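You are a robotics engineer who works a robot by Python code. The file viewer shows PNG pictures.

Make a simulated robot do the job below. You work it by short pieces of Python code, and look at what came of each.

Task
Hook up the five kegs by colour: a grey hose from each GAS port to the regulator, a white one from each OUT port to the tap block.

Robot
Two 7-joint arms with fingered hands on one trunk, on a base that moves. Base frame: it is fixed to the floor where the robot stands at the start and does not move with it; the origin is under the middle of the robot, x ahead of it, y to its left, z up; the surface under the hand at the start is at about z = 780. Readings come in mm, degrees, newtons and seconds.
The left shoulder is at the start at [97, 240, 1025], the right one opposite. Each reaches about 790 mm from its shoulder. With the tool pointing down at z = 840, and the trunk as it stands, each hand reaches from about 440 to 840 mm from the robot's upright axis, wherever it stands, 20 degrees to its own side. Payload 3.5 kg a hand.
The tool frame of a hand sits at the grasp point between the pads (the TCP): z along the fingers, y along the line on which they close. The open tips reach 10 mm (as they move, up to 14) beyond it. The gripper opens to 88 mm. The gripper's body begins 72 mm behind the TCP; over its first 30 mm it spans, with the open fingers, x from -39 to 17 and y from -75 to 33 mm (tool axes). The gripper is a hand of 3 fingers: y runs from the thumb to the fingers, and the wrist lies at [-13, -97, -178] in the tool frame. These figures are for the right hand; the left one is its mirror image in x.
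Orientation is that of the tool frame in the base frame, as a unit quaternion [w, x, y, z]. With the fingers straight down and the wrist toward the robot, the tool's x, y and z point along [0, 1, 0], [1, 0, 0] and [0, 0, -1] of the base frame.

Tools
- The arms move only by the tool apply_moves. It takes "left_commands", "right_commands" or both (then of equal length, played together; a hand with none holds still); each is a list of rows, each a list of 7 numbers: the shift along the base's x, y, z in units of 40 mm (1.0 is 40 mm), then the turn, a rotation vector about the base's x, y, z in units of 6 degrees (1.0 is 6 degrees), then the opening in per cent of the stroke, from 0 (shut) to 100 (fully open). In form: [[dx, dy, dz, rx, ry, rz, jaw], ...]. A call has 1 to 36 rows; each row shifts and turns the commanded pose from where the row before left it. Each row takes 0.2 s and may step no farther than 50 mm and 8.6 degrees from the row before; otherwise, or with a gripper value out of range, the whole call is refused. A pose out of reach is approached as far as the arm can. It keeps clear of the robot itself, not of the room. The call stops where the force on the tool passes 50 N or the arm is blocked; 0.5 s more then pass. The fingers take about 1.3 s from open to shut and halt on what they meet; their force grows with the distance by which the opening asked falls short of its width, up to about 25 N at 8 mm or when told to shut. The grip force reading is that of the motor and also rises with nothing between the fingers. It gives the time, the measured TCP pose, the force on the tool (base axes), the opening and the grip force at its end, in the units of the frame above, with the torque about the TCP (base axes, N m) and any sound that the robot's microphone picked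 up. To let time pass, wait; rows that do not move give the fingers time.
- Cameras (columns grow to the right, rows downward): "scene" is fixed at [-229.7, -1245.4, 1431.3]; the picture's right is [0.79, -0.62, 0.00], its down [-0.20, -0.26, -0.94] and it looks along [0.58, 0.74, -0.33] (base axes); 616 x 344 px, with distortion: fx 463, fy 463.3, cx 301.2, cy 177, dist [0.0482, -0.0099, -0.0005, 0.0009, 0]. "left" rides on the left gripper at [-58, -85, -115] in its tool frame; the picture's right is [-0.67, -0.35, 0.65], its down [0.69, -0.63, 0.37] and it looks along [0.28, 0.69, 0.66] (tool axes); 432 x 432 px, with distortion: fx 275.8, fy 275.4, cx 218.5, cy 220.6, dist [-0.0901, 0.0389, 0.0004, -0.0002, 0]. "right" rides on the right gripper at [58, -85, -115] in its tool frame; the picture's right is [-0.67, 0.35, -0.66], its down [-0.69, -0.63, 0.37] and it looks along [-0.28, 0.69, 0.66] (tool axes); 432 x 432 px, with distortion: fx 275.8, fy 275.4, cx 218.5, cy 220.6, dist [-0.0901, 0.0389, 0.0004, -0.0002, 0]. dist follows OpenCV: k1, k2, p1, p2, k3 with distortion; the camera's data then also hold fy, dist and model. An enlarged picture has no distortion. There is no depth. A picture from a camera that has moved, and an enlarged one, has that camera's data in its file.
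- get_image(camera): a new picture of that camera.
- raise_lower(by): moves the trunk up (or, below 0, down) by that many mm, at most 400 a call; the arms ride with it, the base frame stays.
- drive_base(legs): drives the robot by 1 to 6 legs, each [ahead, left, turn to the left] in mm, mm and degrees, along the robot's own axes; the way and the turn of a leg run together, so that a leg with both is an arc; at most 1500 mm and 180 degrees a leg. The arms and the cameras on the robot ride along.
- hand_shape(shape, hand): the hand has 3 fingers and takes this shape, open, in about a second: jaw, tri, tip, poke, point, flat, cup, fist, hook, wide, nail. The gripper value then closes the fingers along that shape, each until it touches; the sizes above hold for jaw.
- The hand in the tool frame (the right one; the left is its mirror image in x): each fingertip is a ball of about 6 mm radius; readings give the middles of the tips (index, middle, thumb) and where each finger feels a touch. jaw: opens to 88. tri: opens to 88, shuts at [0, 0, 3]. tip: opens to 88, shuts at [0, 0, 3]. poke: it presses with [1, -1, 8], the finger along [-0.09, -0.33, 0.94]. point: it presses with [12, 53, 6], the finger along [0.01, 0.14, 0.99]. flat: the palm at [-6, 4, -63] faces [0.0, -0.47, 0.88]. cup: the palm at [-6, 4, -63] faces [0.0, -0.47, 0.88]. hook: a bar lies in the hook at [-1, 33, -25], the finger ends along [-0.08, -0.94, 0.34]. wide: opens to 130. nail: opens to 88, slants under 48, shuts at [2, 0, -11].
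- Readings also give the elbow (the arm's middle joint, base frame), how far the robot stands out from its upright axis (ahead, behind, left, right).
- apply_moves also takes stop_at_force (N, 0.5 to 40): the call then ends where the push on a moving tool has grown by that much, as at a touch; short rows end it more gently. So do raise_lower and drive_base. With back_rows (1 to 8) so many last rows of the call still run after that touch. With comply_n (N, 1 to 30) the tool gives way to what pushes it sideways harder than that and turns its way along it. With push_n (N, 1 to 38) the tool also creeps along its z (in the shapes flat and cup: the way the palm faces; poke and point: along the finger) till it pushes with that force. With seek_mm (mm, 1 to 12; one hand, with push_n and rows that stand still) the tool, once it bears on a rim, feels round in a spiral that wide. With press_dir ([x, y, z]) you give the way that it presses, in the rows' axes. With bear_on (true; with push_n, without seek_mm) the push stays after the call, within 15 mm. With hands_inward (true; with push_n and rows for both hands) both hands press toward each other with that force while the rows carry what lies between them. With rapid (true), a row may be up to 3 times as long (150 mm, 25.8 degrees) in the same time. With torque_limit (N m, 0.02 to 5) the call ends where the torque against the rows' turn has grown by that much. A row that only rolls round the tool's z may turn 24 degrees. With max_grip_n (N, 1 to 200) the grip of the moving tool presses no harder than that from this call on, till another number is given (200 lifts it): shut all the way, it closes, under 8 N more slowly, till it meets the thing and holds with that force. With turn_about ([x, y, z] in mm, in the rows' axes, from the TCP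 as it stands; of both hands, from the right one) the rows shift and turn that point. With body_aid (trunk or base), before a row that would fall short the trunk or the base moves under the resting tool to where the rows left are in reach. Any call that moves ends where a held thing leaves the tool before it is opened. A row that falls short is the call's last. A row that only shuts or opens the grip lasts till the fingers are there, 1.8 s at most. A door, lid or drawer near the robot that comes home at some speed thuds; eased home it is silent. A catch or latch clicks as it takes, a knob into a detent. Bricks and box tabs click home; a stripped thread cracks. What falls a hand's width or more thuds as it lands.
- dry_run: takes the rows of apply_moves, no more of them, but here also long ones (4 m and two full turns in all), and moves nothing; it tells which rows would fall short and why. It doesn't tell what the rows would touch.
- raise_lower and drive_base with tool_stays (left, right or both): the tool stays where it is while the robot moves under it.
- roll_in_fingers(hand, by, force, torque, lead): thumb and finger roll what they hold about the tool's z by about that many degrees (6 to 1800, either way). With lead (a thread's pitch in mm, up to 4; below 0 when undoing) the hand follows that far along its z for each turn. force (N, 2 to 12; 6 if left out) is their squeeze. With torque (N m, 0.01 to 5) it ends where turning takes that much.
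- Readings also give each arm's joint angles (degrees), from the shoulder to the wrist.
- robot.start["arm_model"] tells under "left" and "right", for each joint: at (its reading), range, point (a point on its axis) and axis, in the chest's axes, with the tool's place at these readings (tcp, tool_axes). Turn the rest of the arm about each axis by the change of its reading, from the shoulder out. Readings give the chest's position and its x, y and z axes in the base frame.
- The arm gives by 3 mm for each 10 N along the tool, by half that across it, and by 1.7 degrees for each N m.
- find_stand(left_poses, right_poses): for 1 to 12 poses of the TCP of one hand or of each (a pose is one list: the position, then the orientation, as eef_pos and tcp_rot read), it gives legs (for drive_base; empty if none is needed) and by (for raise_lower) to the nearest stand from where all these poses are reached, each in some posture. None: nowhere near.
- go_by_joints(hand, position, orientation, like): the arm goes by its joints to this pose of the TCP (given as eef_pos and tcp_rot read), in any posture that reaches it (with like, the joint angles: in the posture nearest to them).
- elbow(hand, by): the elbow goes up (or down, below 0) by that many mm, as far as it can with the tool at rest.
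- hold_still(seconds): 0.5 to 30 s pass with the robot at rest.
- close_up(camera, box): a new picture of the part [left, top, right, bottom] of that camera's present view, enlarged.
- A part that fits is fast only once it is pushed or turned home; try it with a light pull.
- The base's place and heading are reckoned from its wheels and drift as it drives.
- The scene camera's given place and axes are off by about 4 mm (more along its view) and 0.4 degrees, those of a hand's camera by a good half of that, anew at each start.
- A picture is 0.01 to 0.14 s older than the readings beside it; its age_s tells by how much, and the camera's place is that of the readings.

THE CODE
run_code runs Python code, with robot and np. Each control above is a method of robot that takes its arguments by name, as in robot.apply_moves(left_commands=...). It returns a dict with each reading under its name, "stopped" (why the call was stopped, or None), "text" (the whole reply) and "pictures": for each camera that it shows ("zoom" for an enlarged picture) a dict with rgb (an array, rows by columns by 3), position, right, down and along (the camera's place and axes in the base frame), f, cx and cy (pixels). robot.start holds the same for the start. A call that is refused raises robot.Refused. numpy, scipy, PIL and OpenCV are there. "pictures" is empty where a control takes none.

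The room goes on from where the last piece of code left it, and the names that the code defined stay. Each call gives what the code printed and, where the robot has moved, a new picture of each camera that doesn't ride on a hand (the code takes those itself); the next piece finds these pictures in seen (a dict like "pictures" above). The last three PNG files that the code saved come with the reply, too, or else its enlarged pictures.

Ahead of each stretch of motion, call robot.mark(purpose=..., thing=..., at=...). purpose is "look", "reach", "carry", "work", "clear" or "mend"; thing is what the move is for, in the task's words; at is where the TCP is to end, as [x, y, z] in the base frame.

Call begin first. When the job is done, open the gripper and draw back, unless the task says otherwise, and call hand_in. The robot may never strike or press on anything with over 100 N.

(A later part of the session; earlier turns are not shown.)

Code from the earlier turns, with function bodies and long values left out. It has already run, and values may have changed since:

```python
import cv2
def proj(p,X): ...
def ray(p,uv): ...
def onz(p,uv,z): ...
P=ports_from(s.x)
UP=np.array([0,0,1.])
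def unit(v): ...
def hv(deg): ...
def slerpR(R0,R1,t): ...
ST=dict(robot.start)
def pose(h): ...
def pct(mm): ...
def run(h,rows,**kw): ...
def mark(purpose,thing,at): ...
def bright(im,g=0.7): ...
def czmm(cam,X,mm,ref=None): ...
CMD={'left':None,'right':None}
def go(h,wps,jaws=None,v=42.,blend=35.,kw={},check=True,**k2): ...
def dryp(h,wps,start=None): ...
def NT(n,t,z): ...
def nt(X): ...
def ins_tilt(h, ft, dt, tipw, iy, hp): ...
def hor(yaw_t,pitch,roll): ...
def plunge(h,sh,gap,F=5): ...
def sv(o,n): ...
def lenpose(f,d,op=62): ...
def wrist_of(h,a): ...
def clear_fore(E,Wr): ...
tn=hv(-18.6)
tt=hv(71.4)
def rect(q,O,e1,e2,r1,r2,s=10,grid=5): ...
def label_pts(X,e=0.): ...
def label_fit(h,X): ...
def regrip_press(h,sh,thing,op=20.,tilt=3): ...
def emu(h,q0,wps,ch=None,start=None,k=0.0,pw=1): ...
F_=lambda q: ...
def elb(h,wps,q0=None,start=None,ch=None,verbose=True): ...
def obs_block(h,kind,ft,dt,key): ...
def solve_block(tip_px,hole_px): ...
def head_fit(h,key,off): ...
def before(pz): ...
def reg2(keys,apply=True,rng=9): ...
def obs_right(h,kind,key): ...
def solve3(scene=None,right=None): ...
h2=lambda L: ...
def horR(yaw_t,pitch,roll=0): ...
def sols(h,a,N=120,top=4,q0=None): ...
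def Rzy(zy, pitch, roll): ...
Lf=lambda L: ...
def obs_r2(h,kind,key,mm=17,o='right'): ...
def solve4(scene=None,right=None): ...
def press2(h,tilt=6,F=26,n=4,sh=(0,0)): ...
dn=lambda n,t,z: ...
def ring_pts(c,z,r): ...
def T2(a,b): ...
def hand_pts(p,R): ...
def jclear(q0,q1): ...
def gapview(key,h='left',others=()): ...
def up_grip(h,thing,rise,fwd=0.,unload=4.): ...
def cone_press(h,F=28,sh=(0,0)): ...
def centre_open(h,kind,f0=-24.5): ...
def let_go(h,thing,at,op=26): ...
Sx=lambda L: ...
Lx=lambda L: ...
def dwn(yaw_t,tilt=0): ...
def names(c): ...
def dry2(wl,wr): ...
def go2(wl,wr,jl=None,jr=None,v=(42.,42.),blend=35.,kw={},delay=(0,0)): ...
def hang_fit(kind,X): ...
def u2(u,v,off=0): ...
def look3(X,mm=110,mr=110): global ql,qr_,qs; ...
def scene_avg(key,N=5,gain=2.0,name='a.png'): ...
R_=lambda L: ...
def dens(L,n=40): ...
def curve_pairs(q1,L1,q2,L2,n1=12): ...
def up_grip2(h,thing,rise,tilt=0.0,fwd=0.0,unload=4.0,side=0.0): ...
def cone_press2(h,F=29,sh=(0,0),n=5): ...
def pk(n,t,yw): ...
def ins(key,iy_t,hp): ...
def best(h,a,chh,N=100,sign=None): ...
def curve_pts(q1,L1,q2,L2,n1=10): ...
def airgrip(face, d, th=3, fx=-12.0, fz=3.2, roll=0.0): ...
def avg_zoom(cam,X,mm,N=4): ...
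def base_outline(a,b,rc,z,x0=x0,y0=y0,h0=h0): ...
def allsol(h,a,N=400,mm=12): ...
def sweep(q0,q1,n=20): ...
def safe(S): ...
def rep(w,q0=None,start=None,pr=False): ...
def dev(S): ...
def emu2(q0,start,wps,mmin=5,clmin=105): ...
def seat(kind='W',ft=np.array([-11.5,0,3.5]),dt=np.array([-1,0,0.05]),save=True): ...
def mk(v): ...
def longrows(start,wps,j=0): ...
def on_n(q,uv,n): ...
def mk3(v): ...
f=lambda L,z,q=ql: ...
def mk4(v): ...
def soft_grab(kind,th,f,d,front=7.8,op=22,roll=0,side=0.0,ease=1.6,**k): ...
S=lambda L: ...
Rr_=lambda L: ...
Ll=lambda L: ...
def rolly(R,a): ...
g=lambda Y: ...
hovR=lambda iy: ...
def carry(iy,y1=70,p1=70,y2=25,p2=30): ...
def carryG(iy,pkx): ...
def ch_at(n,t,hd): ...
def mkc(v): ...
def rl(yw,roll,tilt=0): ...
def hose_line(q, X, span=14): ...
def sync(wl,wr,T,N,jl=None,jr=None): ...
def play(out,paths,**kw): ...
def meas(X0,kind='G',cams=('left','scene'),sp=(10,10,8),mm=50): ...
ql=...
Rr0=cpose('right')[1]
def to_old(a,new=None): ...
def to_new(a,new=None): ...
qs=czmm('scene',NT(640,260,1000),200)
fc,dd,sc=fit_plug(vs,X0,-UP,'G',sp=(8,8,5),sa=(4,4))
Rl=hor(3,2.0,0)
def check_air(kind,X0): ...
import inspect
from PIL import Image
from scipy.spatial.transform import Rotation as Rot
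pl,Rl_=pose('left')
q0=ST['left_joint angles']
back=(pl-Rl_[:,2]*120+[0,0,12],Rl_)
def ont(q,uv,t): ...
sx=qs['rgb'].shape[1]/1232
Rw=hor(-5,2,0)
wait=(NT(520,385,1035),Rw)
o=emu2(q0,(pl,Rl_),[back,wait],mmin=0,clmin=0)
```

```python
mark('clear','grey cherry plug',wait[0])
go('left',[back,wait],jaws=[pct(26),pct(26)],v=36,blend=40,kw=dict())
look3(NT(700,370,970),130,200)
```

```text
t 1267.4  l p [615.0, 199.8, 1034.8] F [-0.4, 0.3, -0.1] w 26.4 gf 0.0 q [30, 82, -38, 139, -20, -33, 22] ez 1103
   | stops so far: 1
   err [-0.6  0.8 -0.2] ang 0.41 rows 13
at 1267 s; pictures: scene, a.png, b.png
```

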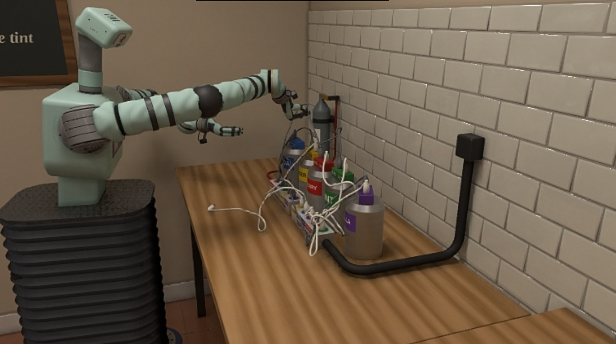

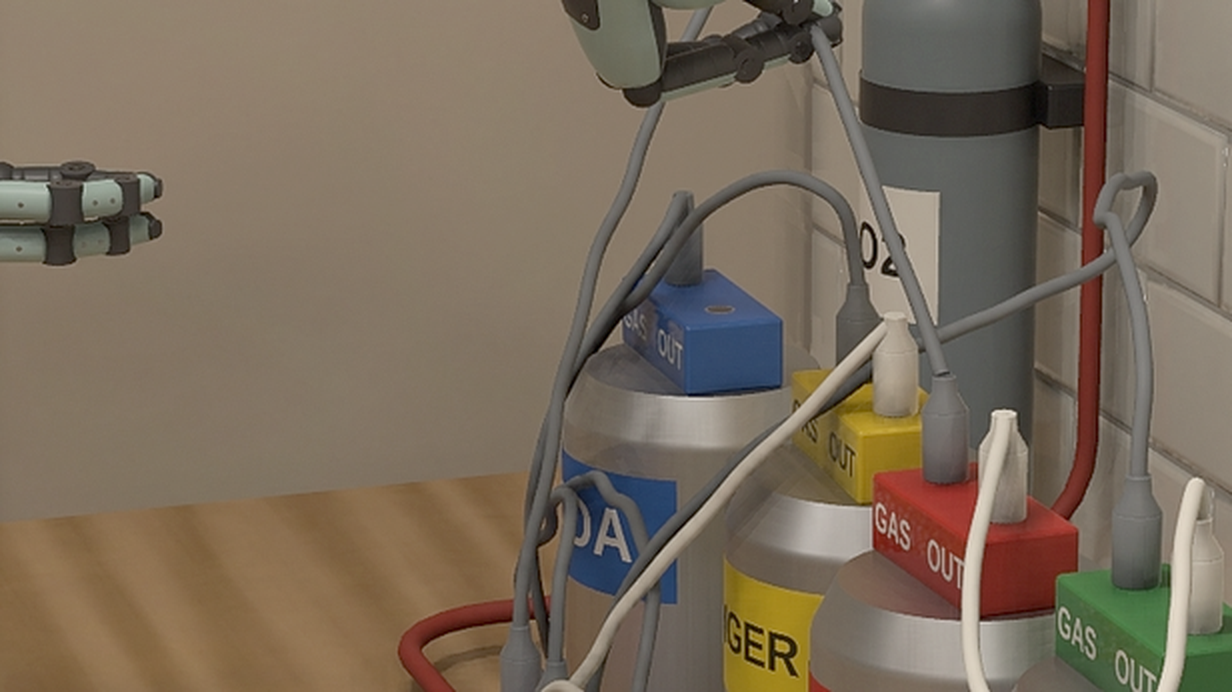

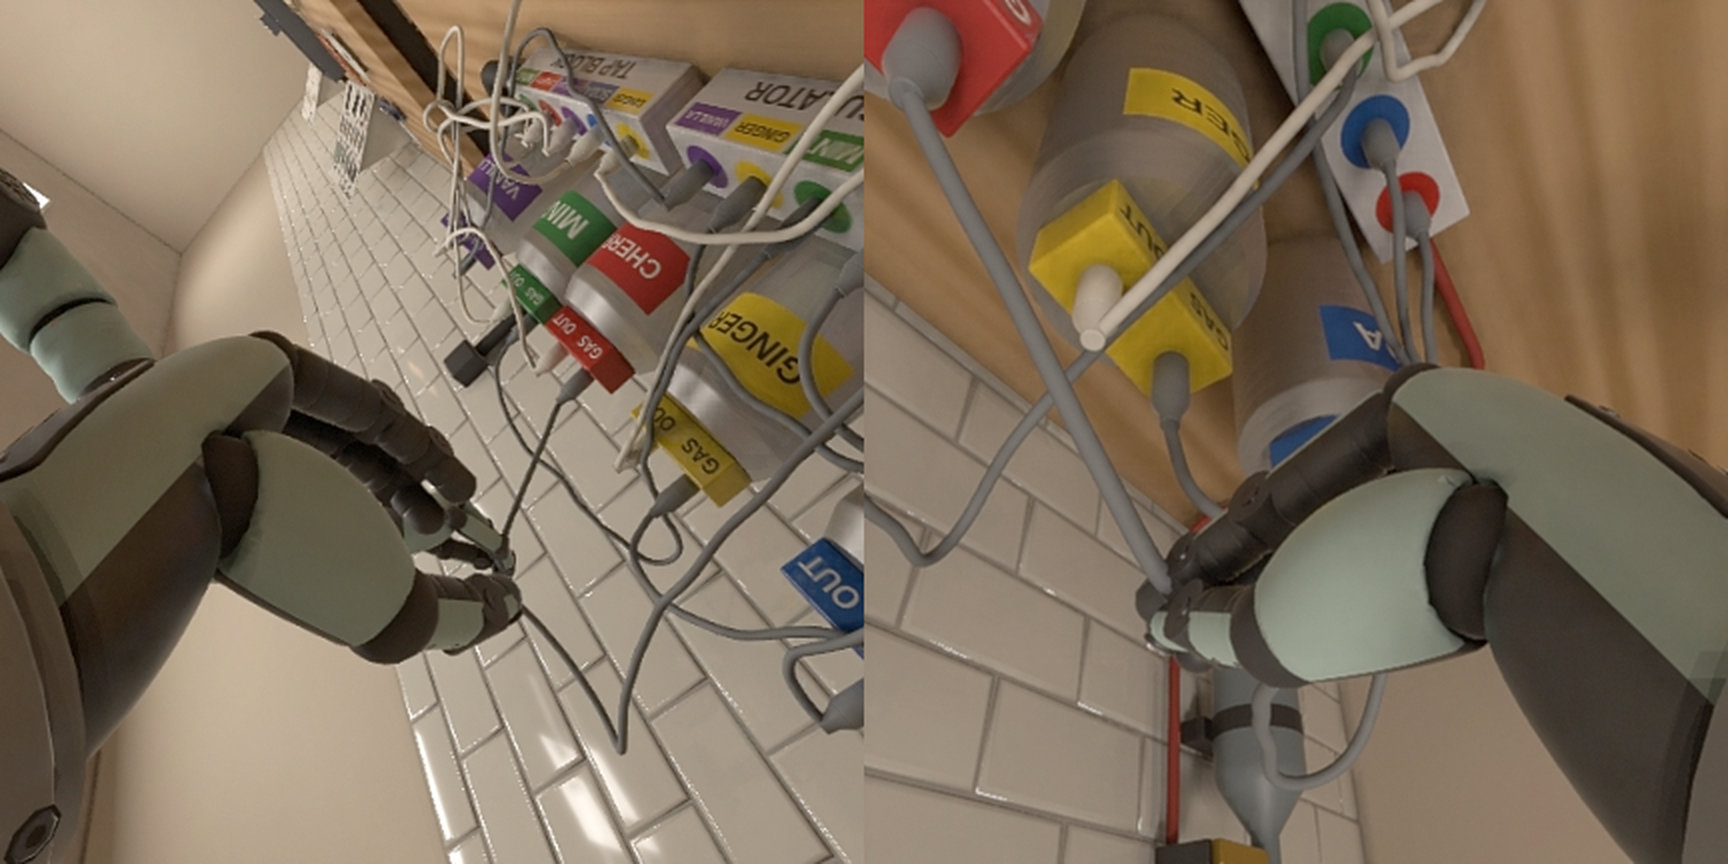

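```python
sx=qs['rgb'].shape[1]/1232
S=lambda L:[(u*sx,v*sx) for u,v in L]
Lf=lambda L:[(u/2,v/2) for u,v in L]
arch_s=S([(856,285),(852,235),(835,198),(800,178),(765,178),(725,195),(690,225),(660,268),(630,302),(600,330),(580,365),(560,405),(545,450),(540,500)])
arch_l=Lf([(655,512),(637,540),(635,565),(648,595),(670,613),(705,628),(750,636),(800,635),(863,632)])
print('arch'); curve_pairs(qs,arch_s,ql,arch_l,n1=16)
sod_s=S([(682,197),(670,225),(648,260),(625,290),(600,320),(580,360)])
sod_l=Lf([(822,722),(800,700),(788,678),(795,658),(820,648),(863,640)])
print('soda'); curve_pairs(qs,sod_s,ql,sod_l,n1=8)
g4_s=S([(700,20),(660,105),(635,170),(598,250),(575,335),(555,420),(535,520),(520,600)])
g4_l=Lf([(622,750),(628,690),(655,615),(690,570),(735,520),(790,470),(863,405)])
print('g4'); curve_pairs(qs,g4_s,ql,g4_l,n1=10)
print(nt(P['Osoda']),nt(onz(qs,(720*sx,310*sx),974.6)))
```

```text
arch
[(760, 272, 1009), (801, 380, 979)]
[(761, 276, 1022), (797, 371, 997)]
[(760, 286, 1034), (788, 360, 1015)]
[(755, 301, 1040), (773, 349, 1029)]
[(745, 315, 1041), (755, 343, 1034)]
[(732, 318, 1037), (744, 354, 1029)]
[(718, 315, 1031), (737, 369, 1018)]
[(707, 312, 1022), (731, 383, 1004)]
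[(698, 311, 1011), (726, 394, 989)]
[(689, 314, 1001), (719, 404, 975)]
[]
[]
[]
[]
[]
[]
soda
[(745, 426, 1008)]
[(733, 404, 1004)]
[(727, 401, 996)]
[(721, 404, 986)]
[(716, 411, 977)]
[(710, 414, 968)]
[]
[]
g4
[(736, 375, 1089)]
[(720, 365, 1069)]
[(708, 356, 1047)]
[(696, 353, 1025)]
[(685, 353, 1002)]
[(678, 352, 977)]
[(672, 352, 952)]
[(666, 354, 926)]
[(661, 354, 901)]
[]
[744.23 380.08 974.58] [744.43 377.77 974.6 ]
at 1267 s; pictures: none, as the robot has not moved
```

```python
def dwt(yaw,tilt,tdir=0):
    ax=np.cross(-UP,hv(tdir-18.6))
    return Rot.from_rotvec(unit(ax)*np.radians(tilt)).as_matrix()@dwn(yaw)
pr,Rr=pose('right')
print(dwt(120,20)[:,2], nt(pr))
for yw,tl in ((150,25),(135,20),(120,15),(105,15)):
    Rrel=dwt(yw,tl); mid=(NT(680,205,1070),slerpR(Rr,Rrel,0.5)); rel=(NT(635,170,985),Rrel)
    hovp=(NT(440,120,930),dwt(36,10,10))
    print(yw,tl,np.degrees(Rot.from_matrix(Rrel@Rr.T).magnitude()).round())
    elb('right',[mid,rel]); 
    elb('right',[mid,rel,(NT(590,160,1030),slerpR(Rrel,hovp[1],0.25)),hovp],verbose=True)
```

```text
[ 0.32 -0.11 -0.94] [ 733.81  241.78 1114.2 ]
150 25 60.0
  end [  95.    9.  -36.   27.  116. -124.  -84.] elbow [ 349.   39. 1148.] min clear 365 min ez 1144 err 18.0 margin 9
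  end [ 103.    8.  -67.   15.  141. -112.  -97.] elbow [ 346.   61. 1172.] min clear 392 min ez 1172 err 25.6 margin 4
  end [ 101.   11.  -64.   18.  138. -114.  -92.] elbow [ 349.   43. 1169.] min clear 388 min ez 1167 err 26.3 margin 9
  end [ 101.   19.  -77.   37.  147. -106.  -90.] elbow [ 351.    4. 1175.] min clear 395 min ez 1175 err 94.1 margin 2
  end [ 46.  43. -37. 128.  67. -91.  53.] elbow [ 210. -184.  981.] min clear 218 min ez 981 err 18.0 margin 9
  end [ 65.  58. -61. 129.  62. -71.  65.] elbow [ 235. -220. 1083.] min clear 307 min ez 1083 err 81.1 margin 2
  end [ 61.  56. -56. 129.  63. -74.  62.] elbow [ 231. -217. 1065.] min clear 292 min ez 1065 err 26.3 margin 2
  end [ 79.  63. -77. 130.  57. -61.  72.] elbow [ 246. -220. 1140.] min clear 311 min ez 1140 err 94.1 margin 2
135 20 70.0
  end [ 101.    5.  -28.    7.  111. -118.  -86.] elbow [ 345.   68. 1175.] min clear 366 min ez 1145 err 18.3 margin 5
  end [ 103.    8.  -71.   10.  152. -113.  -87.] elbow [ 346.   64. 1168.] min clear 388 min ez 1168 err 110.4 margin 2
  end [ 102.    8.  -67.   10.  149. -113.  -87.] elbow [ 346.   64. 1168.] min clear 388 min ez 1168 err 18.6 margin 3
  end [ 104.    6.  -79.    5.  159. -111.  -91.] elbow [ 343.   77. 1168.] min clear 388 min ez 1168 err 115.6 margin 2
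  end [ 46.  43. -37. 128.  67. -91.  53.] elbow [ 210. -183.  980.] min clear 218 min ez 980 err 104.3 margin 2
  end [ 72.  61. -69. 130.  60. -66.  69.] elbow [ 241. -221. 1114.] min clear 311 min ez 1114 err 110.4 margin 2
  end [ 67.  59. -63. 129.  62. -69.  66.] elbow [ 236. -220. 1092.] min clear 311 min ez 1092 err 77.9 margin 2
  end [  97.    5.  145.    4.  -69. -105.  -12.] elbow [ 348.   18. 1116.] min clear 311 min ez 1116 err 505.6 margin 2
120 15 81.0
  end [  90.    8.  -14.   29.  102. -120.  -62.] elbow [ 349.   27. 1126.] min clear 346 min ez 1126 err 14.3 margin 9
  end [  99.   15.  -68.    4.  148. -101.  -74.] elbow [ 351.   20. 1164.] min clear 384 min ez 1164 err 101.4 margin 2
  end [  98.   17.  -64.   27.  145. -104.  -70.] elbow [ 351.   10. 1159.] min clear 379 min ez 1159 err 18.0 margin 3
  end [ 101.   15.  -76.   22.  156. -101.  -75.] elbow [ 351.   23. 1168.] min clear 388 min ez 1168 err 13.2 margin 5
  end [ 150.   -4.  145.    4.   47. -162.   -2.] elbow [ 254.  145. 1346.] min clear 311 min ez 1126 err 573.9 margin 2
  end [ 72.  61. -69. 130.  60. -66.  69.] elbow [ 241. -221. 1113.] min clear 311 min ez 1113 err 101.4 margin 2
  end [  97.    5.  145.    4.  -69. -105.  -12.] elbow [ 348.   18. 1116.] min clear 311 min ez 1116 err 147.5 margin 2
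  end [ 86.  63. -85. 130.  54. -57.  77.] elbow [ 251. -215. 1166.] min clear 311 min ez 1166 err 13.2 margin 5
105 15 90.0
  end [  90.   13.  -31.   31.  113. -104.  -56.] elbow [ 349.    9. 1128.] min clear 348 min ez 1128 err 0.1 margin 29
  end [ 94.  18. -54.  31. 132. -95. -61.] elbow [ 350.   -3. 1146.] min clear 366 min ez 1146 err 0.1 margin 29
  end [ 94.  17. -52.  31. 130. -96. -60.] elbow [ 350.   -2. 1144.] min clear 364 min ez 1144 err 0.1 margin 29
  end [ 96.  19. -65.  31. 141. -91. -63.] elbow [ 351.   -5. 1156.] min clear 376 min ez 1156 err 0.1 margin 23
  end [ 49.  47. -41. 129.  67. -86.  55.] elbow [ 215. -195. 1000.] min clear 235 min ez 1000 err 0.1 margin 15
  end [ 63.  57. -58. 129.  63. -73.  63.] elbow [ 232. -218. 1073.] min clear 300 min ez 1073 err 0.1 margin 15
  end [ 60.  56. -55. 129.  64. -75.  62.] elbow [ 230. -216. 1062.] min clear 290 min ez 1062 err 0.1 margin 15
  end [ 77.  62. -75. 130.  58. -62.  71.] elbow [ 245. -220. 1133.] min clear 311 min ez 1133 err 0.1 margin 14
at 1267 s; pictures: none, as the robot has not moved
```

```python
print('z yaw',np.degrees(np.arctan2(Rr[:,2]@tt,Rr[:,2]@tn)).round(),'x',nt(Rr[:,0])-nt(np.zeros(3)))
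def relR(dy,dp):
    ax=unit(np.cross(UP,Rr[:,2]))
    return Rot.from_rotvec(UP*np.radians(dy)).as_matrix()@Rot.from_rotvec(ax*np.radians(dp)).as_matrix()@Rr
for dy,dp in ((25,25),(25,35),(35,30),(15,30)):
    Rrel=relR(dy,dp); mid=(NT(680,215,1075),slerpR(Rr,Rrel,0.55)); rel=(NT(635,195,1000),Rrel)
    bk=(rel[0]-Rrel[:,2]*70+[0,0,5],Rrel)
    hovp=(NT(440,120,930),dwt(36,10,10))
    print(dy,dp,np.degrees(Rot.from_matrix(hovp[1]@Rrel.T).magnitude()).round(),(nt(Rrel[:,0])-nt(np.zeros(3))).round(2))
    elb('right',[mid,rel,bk]); 
```

```text
z yaw 13.0 x [ 0.16 -0.91 -0.37]
25 25 160.0 [ 0.41 -0.86 -0.32]
  end [  87.   38.  -52.   79.  122. -100. -122.] elbow [ 326. -110. 1142.] min clear 354 min ez 1134 err 0.0 margin 38
  end [  94.   42.  -64.   79.  126.  -89. -128.] elbow [ 323. -117. 1177.] min clear 378 min ez 1157 err 0.0 margin 35
  end [  92.   41.  -62.   79.  125.  -91. -127.] elbow [ 323. -117. 1170.] min clear 374 min ez 1154 err 0.0 margin 35
  end [  97.   43.  -70.   80.  129.  -85. -130.] elbow [ 321. -118. 1192.] min clear 387 min ez 1167 err 0.0 margin 33
25 35 159.0 [ 0.37 -0.89 -0.27]
  end [  92.   29.  -49.   65.  129. -119. -115.] elbow [ 342.  -63. 1154.] min clear 366 min ez 1146 err 0.0 margin 35
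  end [  98.   33.  -63.   65.  135. -107. -122.] elbow [ 339.  -72. 1187.] min clear 386 min ez 1166 err 0.0 margin 29
  end [  97.   33.  -60.   65.  134. -109. -121.] elbow [ 339.  -71. 1181.] min clear 383 min ez 1162 err 0.0 margin 30
  end [ 101.   35.  -68.   65.  138. -103. -125.] elbow [ 337.  -73. 1200.] min clear 394 min ez 1174 err 0.0 margin 26
35 30 168.0 [ 0.54 -0.79 -0.3 ]
  end [  89.   31.  -46.   66.  129. -117. -129.] elbow [ 338.  -77. 1141.] min clear 356 min ez 1136 err 0.0 margin 29
  end [  95.   36.  -60.   66.  134. -105. -136.] elbow [ 335.  -88. 1173.] min clear 377 min ez 1157 err 0.0 margin 25
  end [  93.   35.  -57.   66.  133. -108. -134.] elbow [ 335.  -86. 1166.] min clear 373 min ez 1153 err 0.0 margin 26
  end [  97.   37.  -65.   66.  137. -102. -138.] elbow [ 333.  -90. 1185.] min clear 385 min ez 1165 err 0.0 margin 24
15 30 151.0 [ 0.23 -0.93 -0.3 ]
  end [  91.   35.  -55.   77.  122. -103. -108.] elbow [ 334.  -91. 1157.] min clear 365 min ez 1145 err 0.2 margin 42
  end [  98.   39.  -68.   78.  127.  -92. -113.] elbow [ 330.  -97. 1193.] min clear 389 min ez 1168 err 0.2 margin 37
  end [  97.   38.  -66.   78.  126.  -93. -112.] elbow [ 330.  -97. 1188.] min clear 385 min ez 1165 err 0.2 margin 38
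  end [ 102.   40.  -74.   78.  130.  -87. -116.] elbow [ 327.  -97. 1210.] min clear 399 min ez 1179 err 0.2 margin 34
at 1267 s; pictures: none, as the robot has not moved
```

```python
Rrel=relR(25,28); mid=(NT(675,215,1080),slerpR(Rr,Rrel,0.55)); rel=(NT(635,190,1000),Rrel)
mark('carry','grey cherry hose',rel[0])
go('right',[mid,rel],v=22,blend=30)
look3(NT(670,290,960),200,200)
```

```text
t 1270.2  r p [661.7, -21.6, 997.8] F [-0.2, -0.1, -0.6] w 0.2 gf 13.0 q [98, 30, -74, 59, 130, -85, -138] ez 1172
   | stops so far: 1
   err [-0.7  0.9 -2.2] ang 0.32 rows 12
at 1270 s; pictures: scene, a.png, b.png
```

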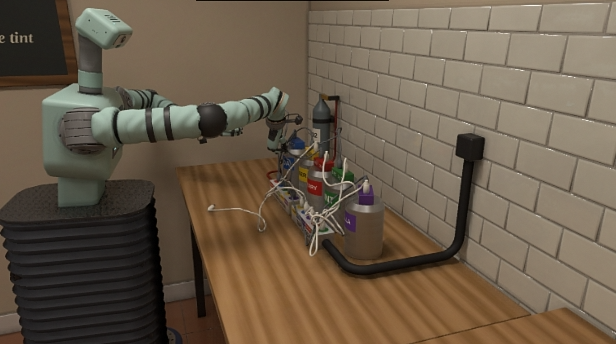

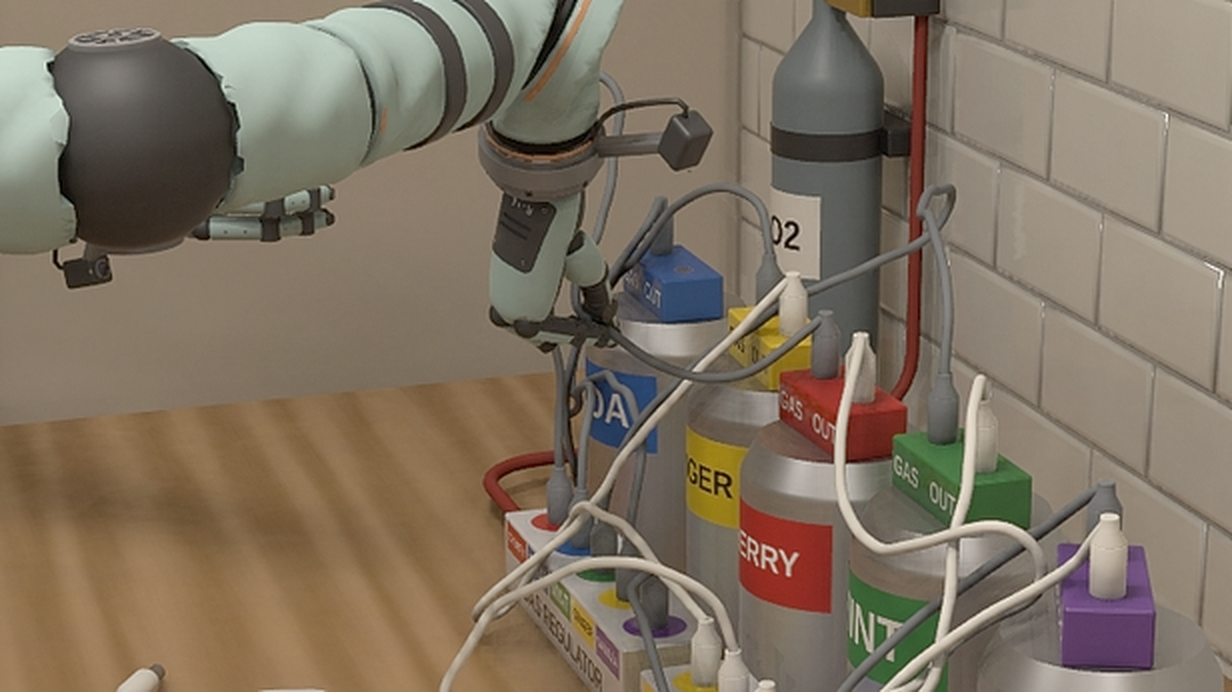

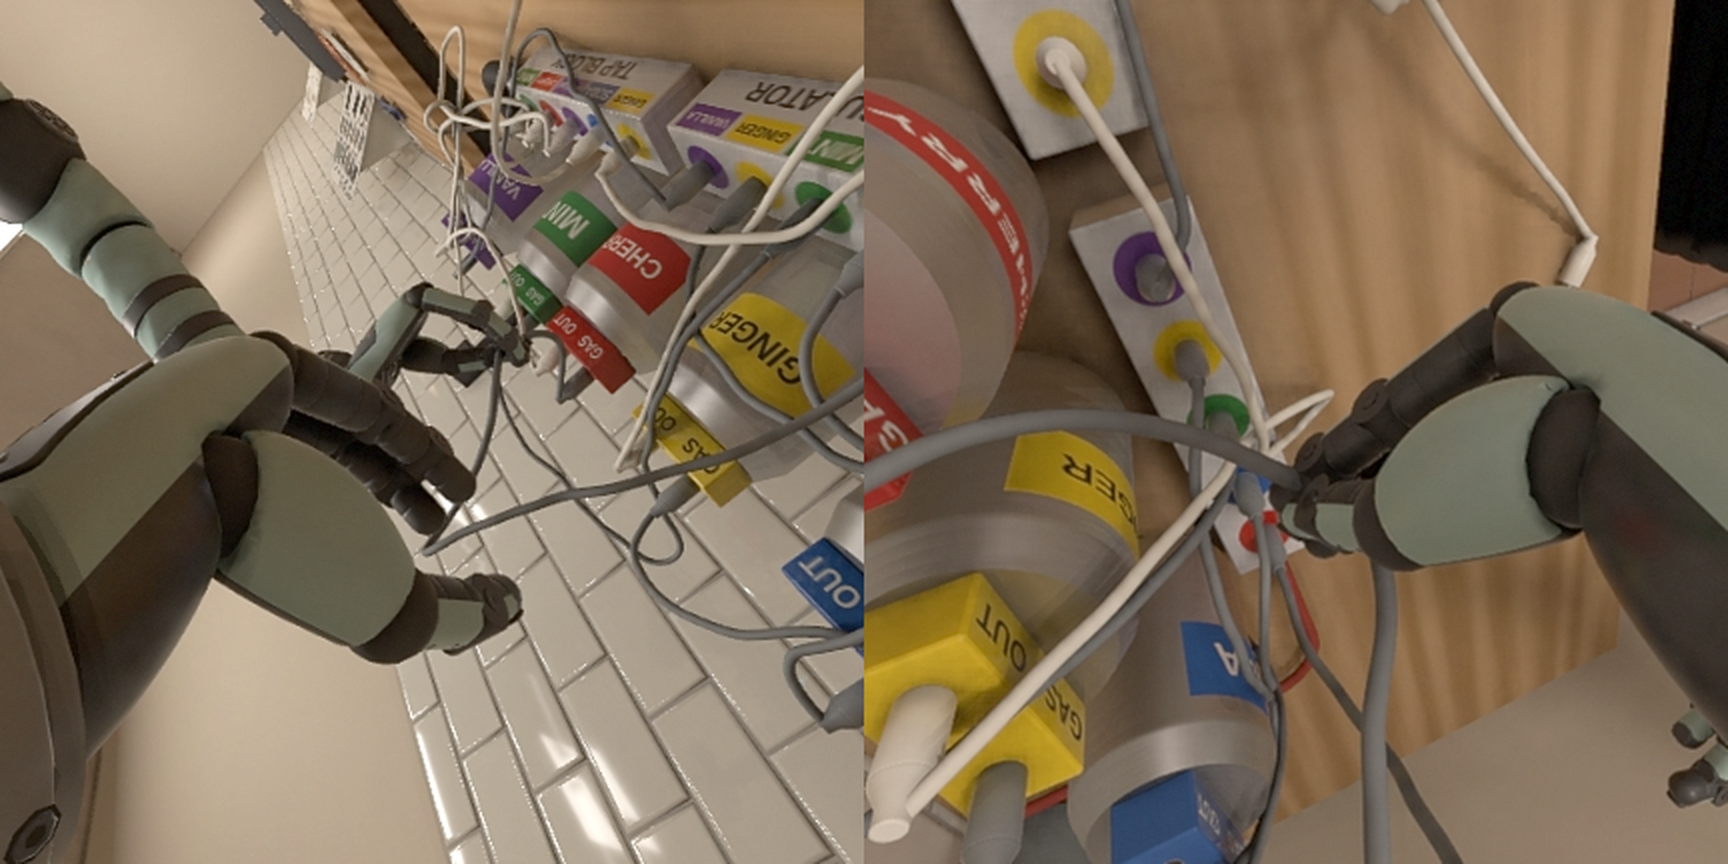

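```python
qs=czmm('scene',NT(440,170,810),150); qr_=czmm('right',NT(420,190,810),130)
Image.fromarray(bright(qs['rgb'])).resize((1232,692),Image.LANCZOS).save('a.png')
Image.fromarray(bright(qr_['rgb'])).resize((864,864),Image.LANCZOS).save('b.png')
print(qs['rgb'].shape,qr_['rgb'].shape)
```

```text
(346, 616, 3) (432, 432, 3)
at 1270 s; pictures: a.png, b.png
```

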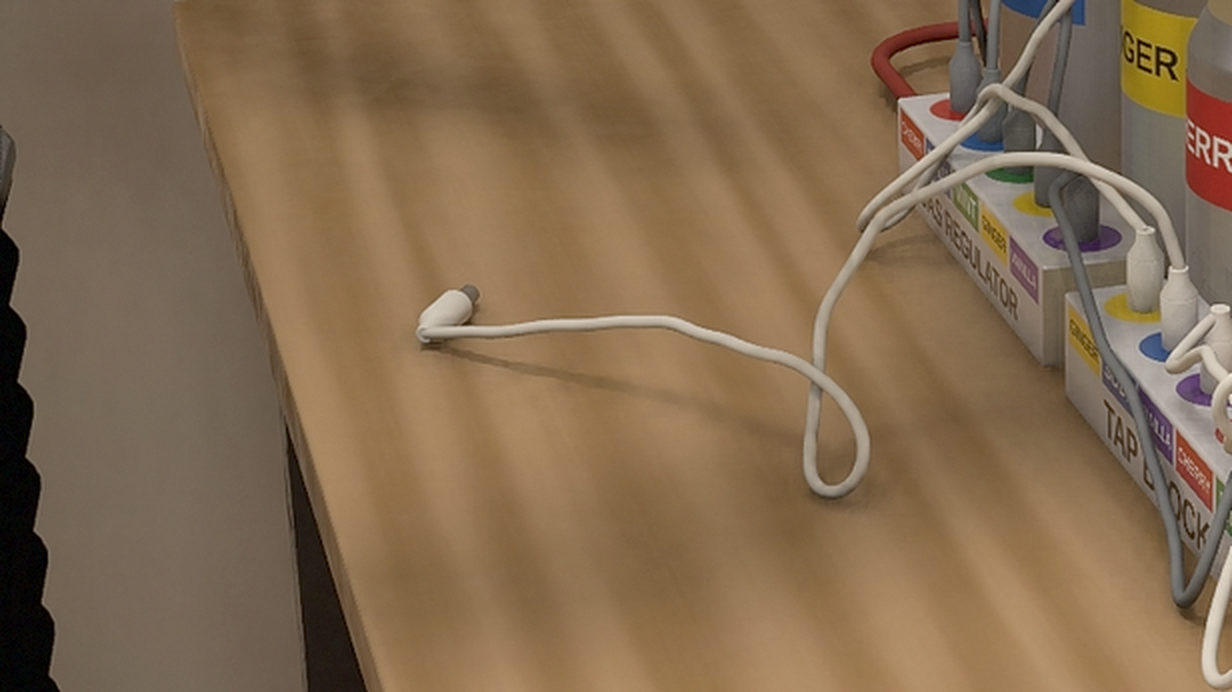

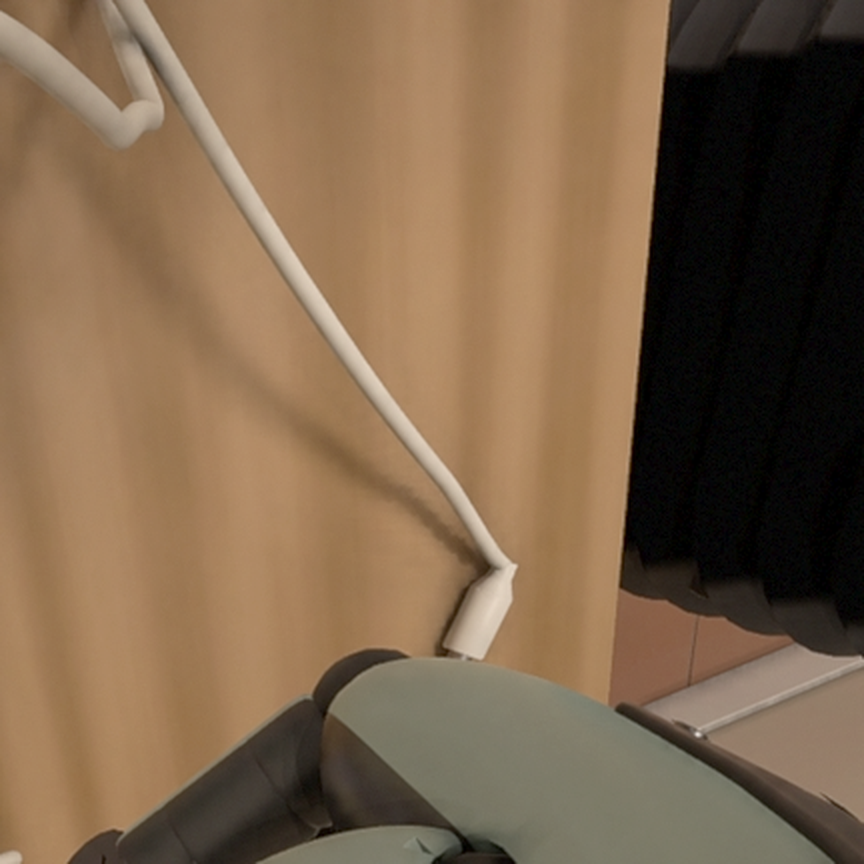

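```python
Ls=[(u/2,v/2) for u,v in [(428,334),(470,331),(510,330),(550,325),(610,323),(665,321),(700,333),(745,348),(790,361),(825,380),(855,415)]]
Lr=[(u/2,v/2) for u,v in [(503,564),(475,522),(445,480),(400,425),(350,358),(300,283),(250,205),(200,120),(160,52),(130,2)]]
W=curve_pts(qr_,Lr,qs,Ls,n1=14)
sW=np.r_[0,np.cumsum(np.linalg.norm(np.diff(W,axis=0),axis=1))]
for w,s_ in zip(W,sW): print(nt(w).round(),round(s_))
```

```text
[369. 256. 786.] 0
[389. 231. 794.] 33
[407. 209. 802.] 62
[424. 190. 809.] 89
[439. 173. 815.] 112
[452. 157. 820.] 133
[462. 143. 823.] 151
[469. 131. 822.] 165
[476. 119. 822.] 179
[483. 107. 823.] 192
[490.  96. 824.] 205
[496.  86. 825.] 217
[501.  76. 825.] 228
[505.  67. 824.] 239
at 1270 s; pictures: none, as the robot has not moved
```

```python
pr,Rr=pose('right')
Hp=W[6]; dH=unit(W[7]-W[5]); print(nt(Hp),dH@tn,dH@tt,dH[2])
Rp=dwn(33,15)
bk=(pr-Rr[:,2]*65-Rr[:,1]*0+Rr[:,0]*8,Rr)
m1=(NT(540,135,1020),horR(25,50,-20)); m2=(NT(480,125,960),dwt(70,22,10))
hovp=(Hp-Rp[:,2]*50,Rp)
for a,b in zip([(pr,Rr),bk,m1,m2],[bk,m1,m2,hovp]): print(np.degrees(Rot.from_matrix(b[1]@a[1].T).magnitude()).round(),nt(b[0]).round())
elb('right',[bk,m1,m2,hovp,(Hp,Rp)])
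dryp('right',[bk,m1,m2,hovp,(Hp,Rp)])
```

```text
[461.83 143.35 822.51] 0.5424898156910885 -0.8380905599456168 0.05752402282083233
0.0 [ 596.  151. 1033.]
59.0 [ 540.  135. 1020.]
66.0 [480. 125. 960.]
39.0 [451. 136. 871.]
  end [ 38.  40. -48. 116.  42. -62.  47.] elbow [ 178. -170.  939.] min clear 177 min ez 939 err 0.1 margin 21
  end [ 46.  46. -58. 116.  38. -57.  57.] elbow [ 201. -188.  975.] min clear 190 min ez 975 err 0.2 margin 20
  end [ 45.  45. -57. 116.  39. -57.  56.] elbow [ 199. -187.  972.] min clear 190 min ez 972 err 0.2 margin 20
  end [ 55.  50. -69. 116.  34. -53.  68.] elbow [ 224. -197. 1014.] min clear 190 min ez 1014 err 0.2 margin 20
v 42 24 every row is in reach
right fingertips at the last pose, as now bent (base frame): [[484.0, -5.0, 818.0], [484.0, -20.0, 818.0], [483.0, -11.0, 819.0]]
at 1270 s; pictures: scene
```

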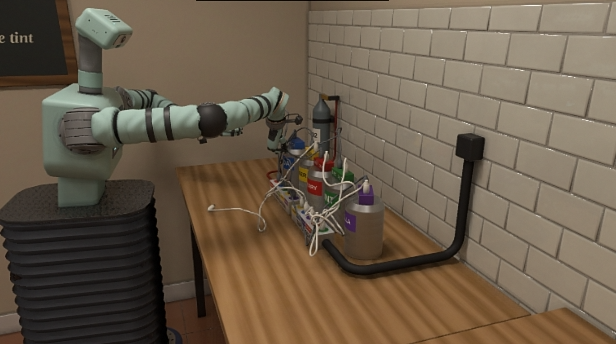

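```python
mark('clear','grey cherry hose',bk[0])
d_=(bk[0]-pr)
rows=[[0,0,0,0,0,0,pct(20)],[0,0,0,0,0,0,pct(34)],[*(d_*0.1/40).tolist(),0,0,0,pct(42)]]+[[*(d_*0.18/40).tolist(),0,0,0,pct(42)]]*5
r=run('right',rows,stop_at_force=3); CMD['right']=None
look3(NT(670,290,980),220,200)
```

```text
t 1275.4  r p [614.6, -48.2, 1034.6] F [-0.3, 0.9, 0.4] w 42.0 gf 0.0 q [99, 42, -73, 75, 132, -86, -133] ez 1198
   | stops so far: 1
at 1275 s; pictures: scene, a.png, b.png
```

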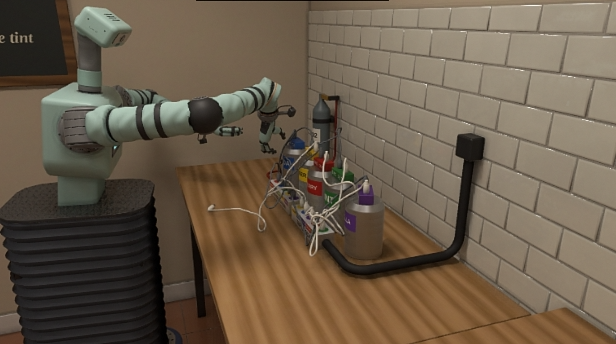

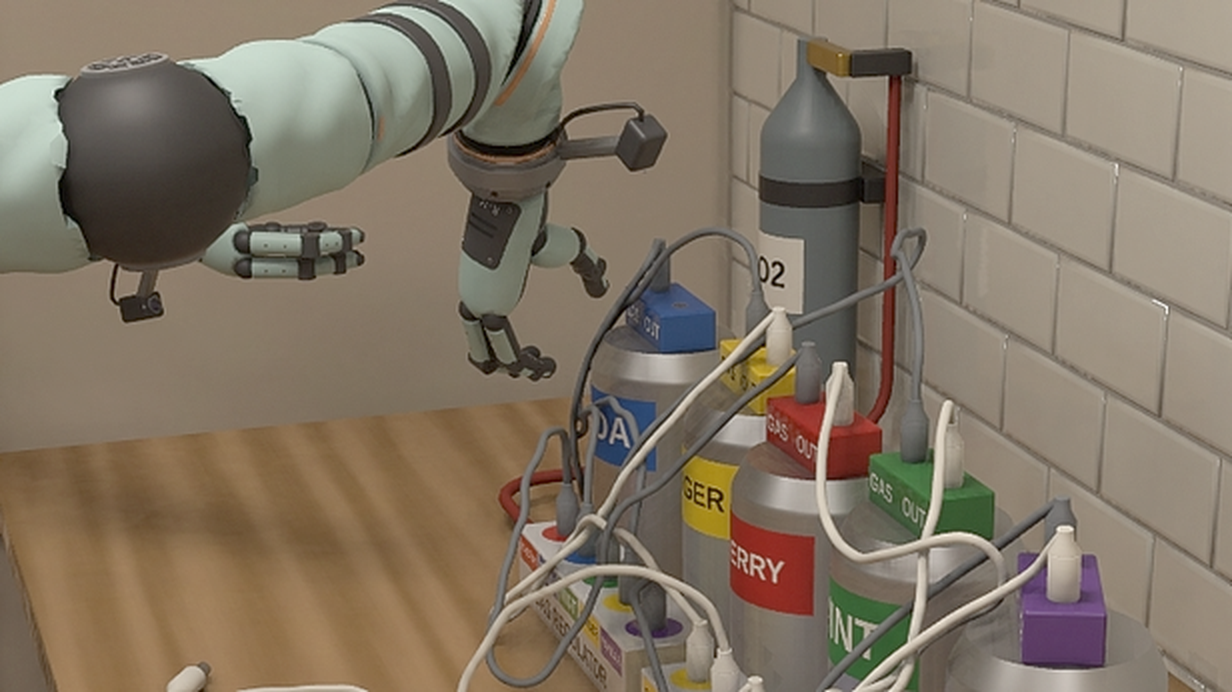

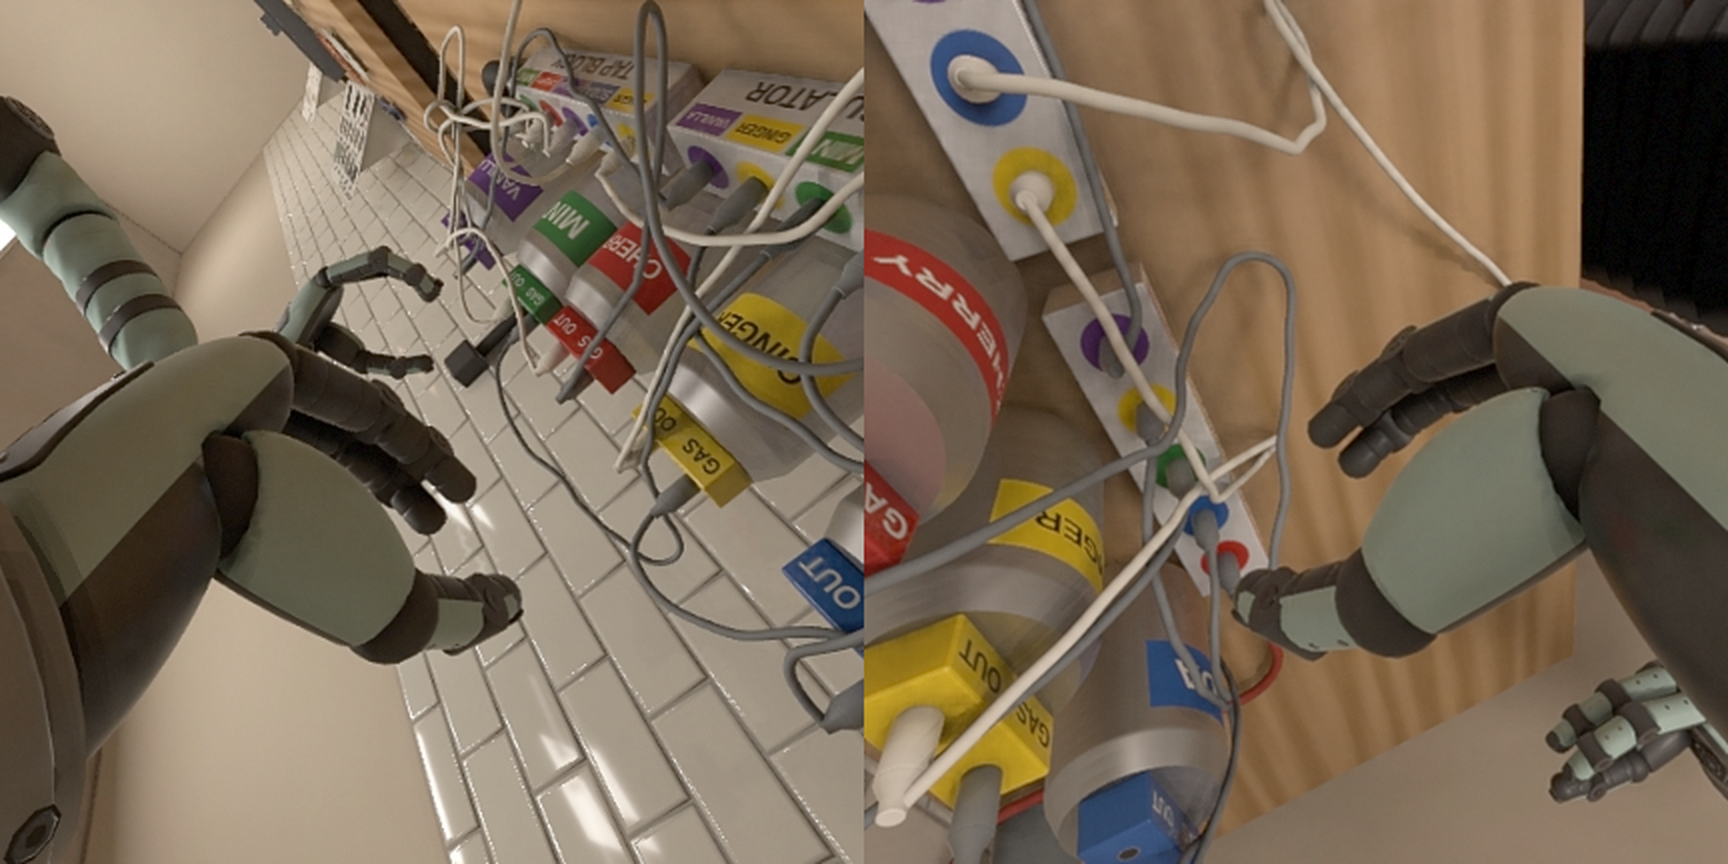

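```python
hovp=(Hp-Rp[:,2]*32,Rp)
mark('reach','white soda hose',Hp)
go('right',[m1,m2,hovp],jaws=[pct(36),pct(26),pct(17)],v=42,blend=35)
qs=czmm('scene',Hp+[0,0,10],55); qr_=czmm('right',Hp+[0,0,0],60)
def dots(q,pts,col,im,sc):
    for u in proj(q,np.atleast_2d(pts)): cv2.circle(im,(int((u[0]+.5)*sc),int((u[1]+.5)*sc)),3,col,-1)
a=np.array(Image.fromarray(bright(qs['rgb'])).resize((1232,692),Image.LANCZOS)); b=np.array(Image.fromarray(bright(qr_['rgb'])).resize((864,864),Image.LANCZOS))
p,R=pose('right'); tips=np.array([p+R@np.array(T_) for T_ in ST['right_fingertips']])
for q_,im in((qs,a),(qr_,b)):
    dots(q_,W,(0,255,0),im,2); dots(q_,tips,(255,0,0),im,2)
Image.fromarray(a).save('a.png'); Image.fromarray(b).save('b.png')
```

```text
t 1281.2  r p [473.5, -12.3, 852.7] F [-0.8, -0.2, -0.1] w 17.3 gf 0.1 q [62, 55, -75, 122, 34, -53, 76] ez 1057
   | stops so far: 1
   err [-1.9  1.2 -0.7] ang 0.58 rows 24
at 1281 s; pictures: scene, a.png, b.png
```

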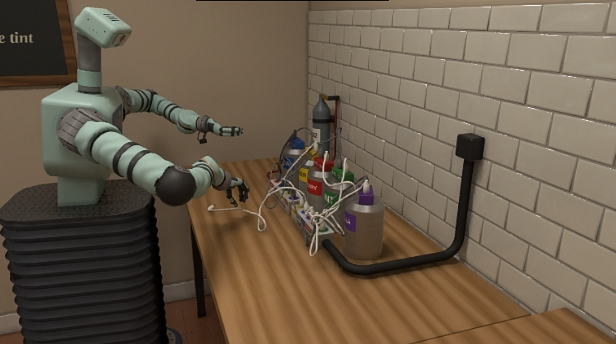

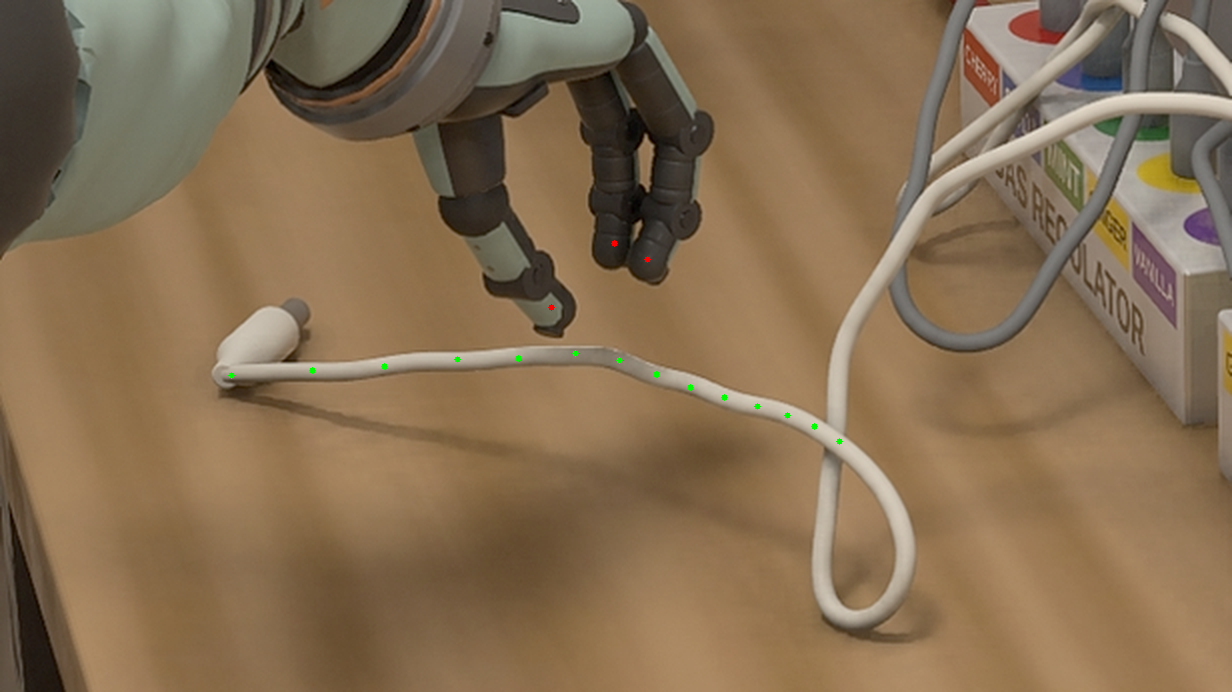

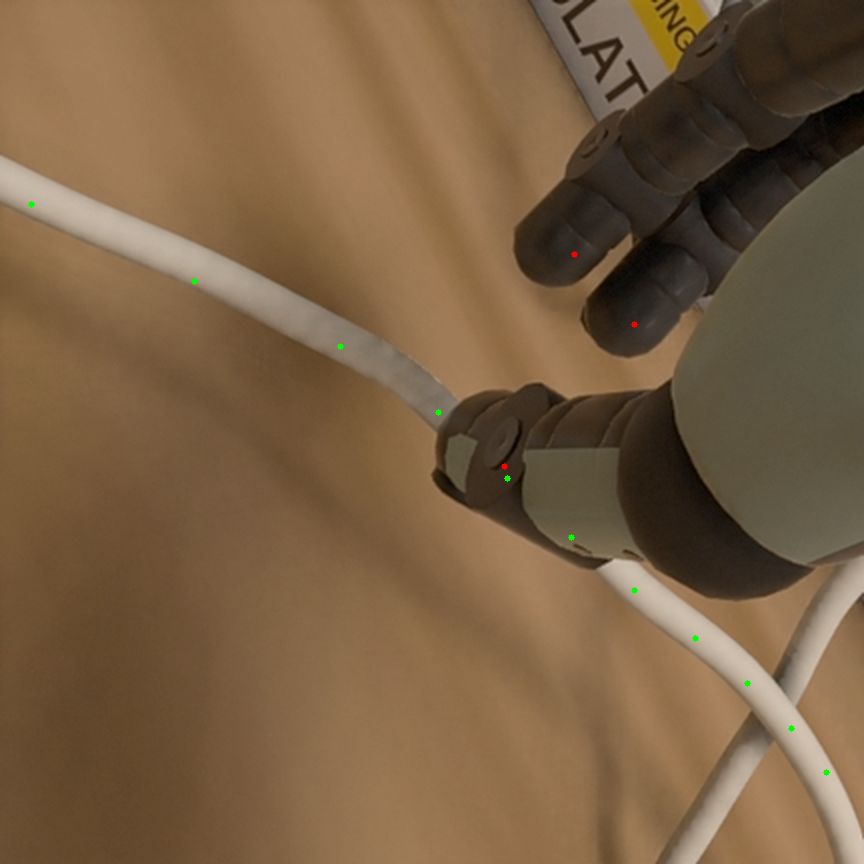

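```python
Ls=[(u/2,v/2) for u,v in [(385,366),(440,361),(500,358),(560,355),(605,356),(640,368),(690,387),(730,400),(770,409),(815,427)]]
Lr=[(u/2,v/2) for u,v in [(10,183),(100,226),(200,270),(300,320),(380,360),(415,383),(445,413),(520,481),(620,575),(700,637),(750,680)]]
W2=curve_pts(qr_,Lr,qs,Ls,n1=14)
for w in W2: print(nt(w).round(1),((w-p)@R).round(1))
```

```text
[424.4 194.3 807.1] [61.1 -6.2 46.1]
[429.6 187.8 809.3] [52.8 -4.8 44.1]
[435.5 181.5 811.3] [44.4 -2.8 42.5]
[441.3 174.9 813.5] [35.7 -0.9 40.7]
[446.4 167.6 816.2] [26.9  0.  38.1]
[452.  160.3 818.8] [17.7  1.4 35.7]
[458.7 152.9 820.5] [ 7.9  3.4 34.4]
[464.6 144.3 820.7] [-2.6  3.8 34.2]
[470.8 135.1 820. ] [-13.7   3.7  34.8]
[477.4 125.5 819.4] [-25.3   3.9  35.4]
[481.6 115.6 820.4] [-35.9   2.4  33.8]
[486.6 105.8 821.6] [-46.9   1.5  32.3]
[492.7  95.8 822.8] [-58.6   1.6  31. ]
[499.   85.3 823.4] [-70.8   1.3  30.2]
at 1281 s; pictures: none, as the robot has not moved
```

```python
tg=p+R@np.array([-3,3.2,31.5])
mark('reach','white soda hose',tg)
CMD['right']=None
go('right',[(tg,Rp)],jaws=[pct(15)],v=14,blend=5)
p,R=pose('right'); tips=np.array([p+R@np.array(T_) for T_ in ST['right_fingertips']])
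qs=czmm('scene',p,25); qr_=czmm('right',p,30)
a=np.array(Image.fromarray(bright(qs['rgb'])).resize((1232,692),Image.LANCZOS)); b=np.array(Image.fromarray(bright(qr_['rgb'])).resize((864,864),Image.LANCZOS))
ln=np.array([p+R@np.array([x_,0,2.5]) for x_ in np.arange(-30,31,5.)])
for q_,im in((qs,a),(qr_,b)):
    dots(q_,ln,(0,255,0),im,2); dots(q_,tips,(255,0,0),im,2)
Image.fromarray(a).save('a.png'); Image.fromarray(b).save('b.png')
print([((w-p)@R).round(1).tolist() for w in W2[5:10]])
```

```text
t 1282.4  r p [484.8, -11.5, 823.1] F [0.5, 0.0, -0.1] w 15.4 gf 0.1 q [60, 51, -76, 116, 31, -50, 74] ez 1041
   | stops so far: 1
   err [-0.5  0.6 -0.1] ang 0.24 rows 4
[[20.0, -1.5, 4.2], [10.2, 0.5, 2.9], [-0.3, 0.9, 2.7], [-11.4, 0.8, 3.4], [-23.0, 1.0, 4.0]]
at 1282 s; pictures: scene, a.png, b.png
```

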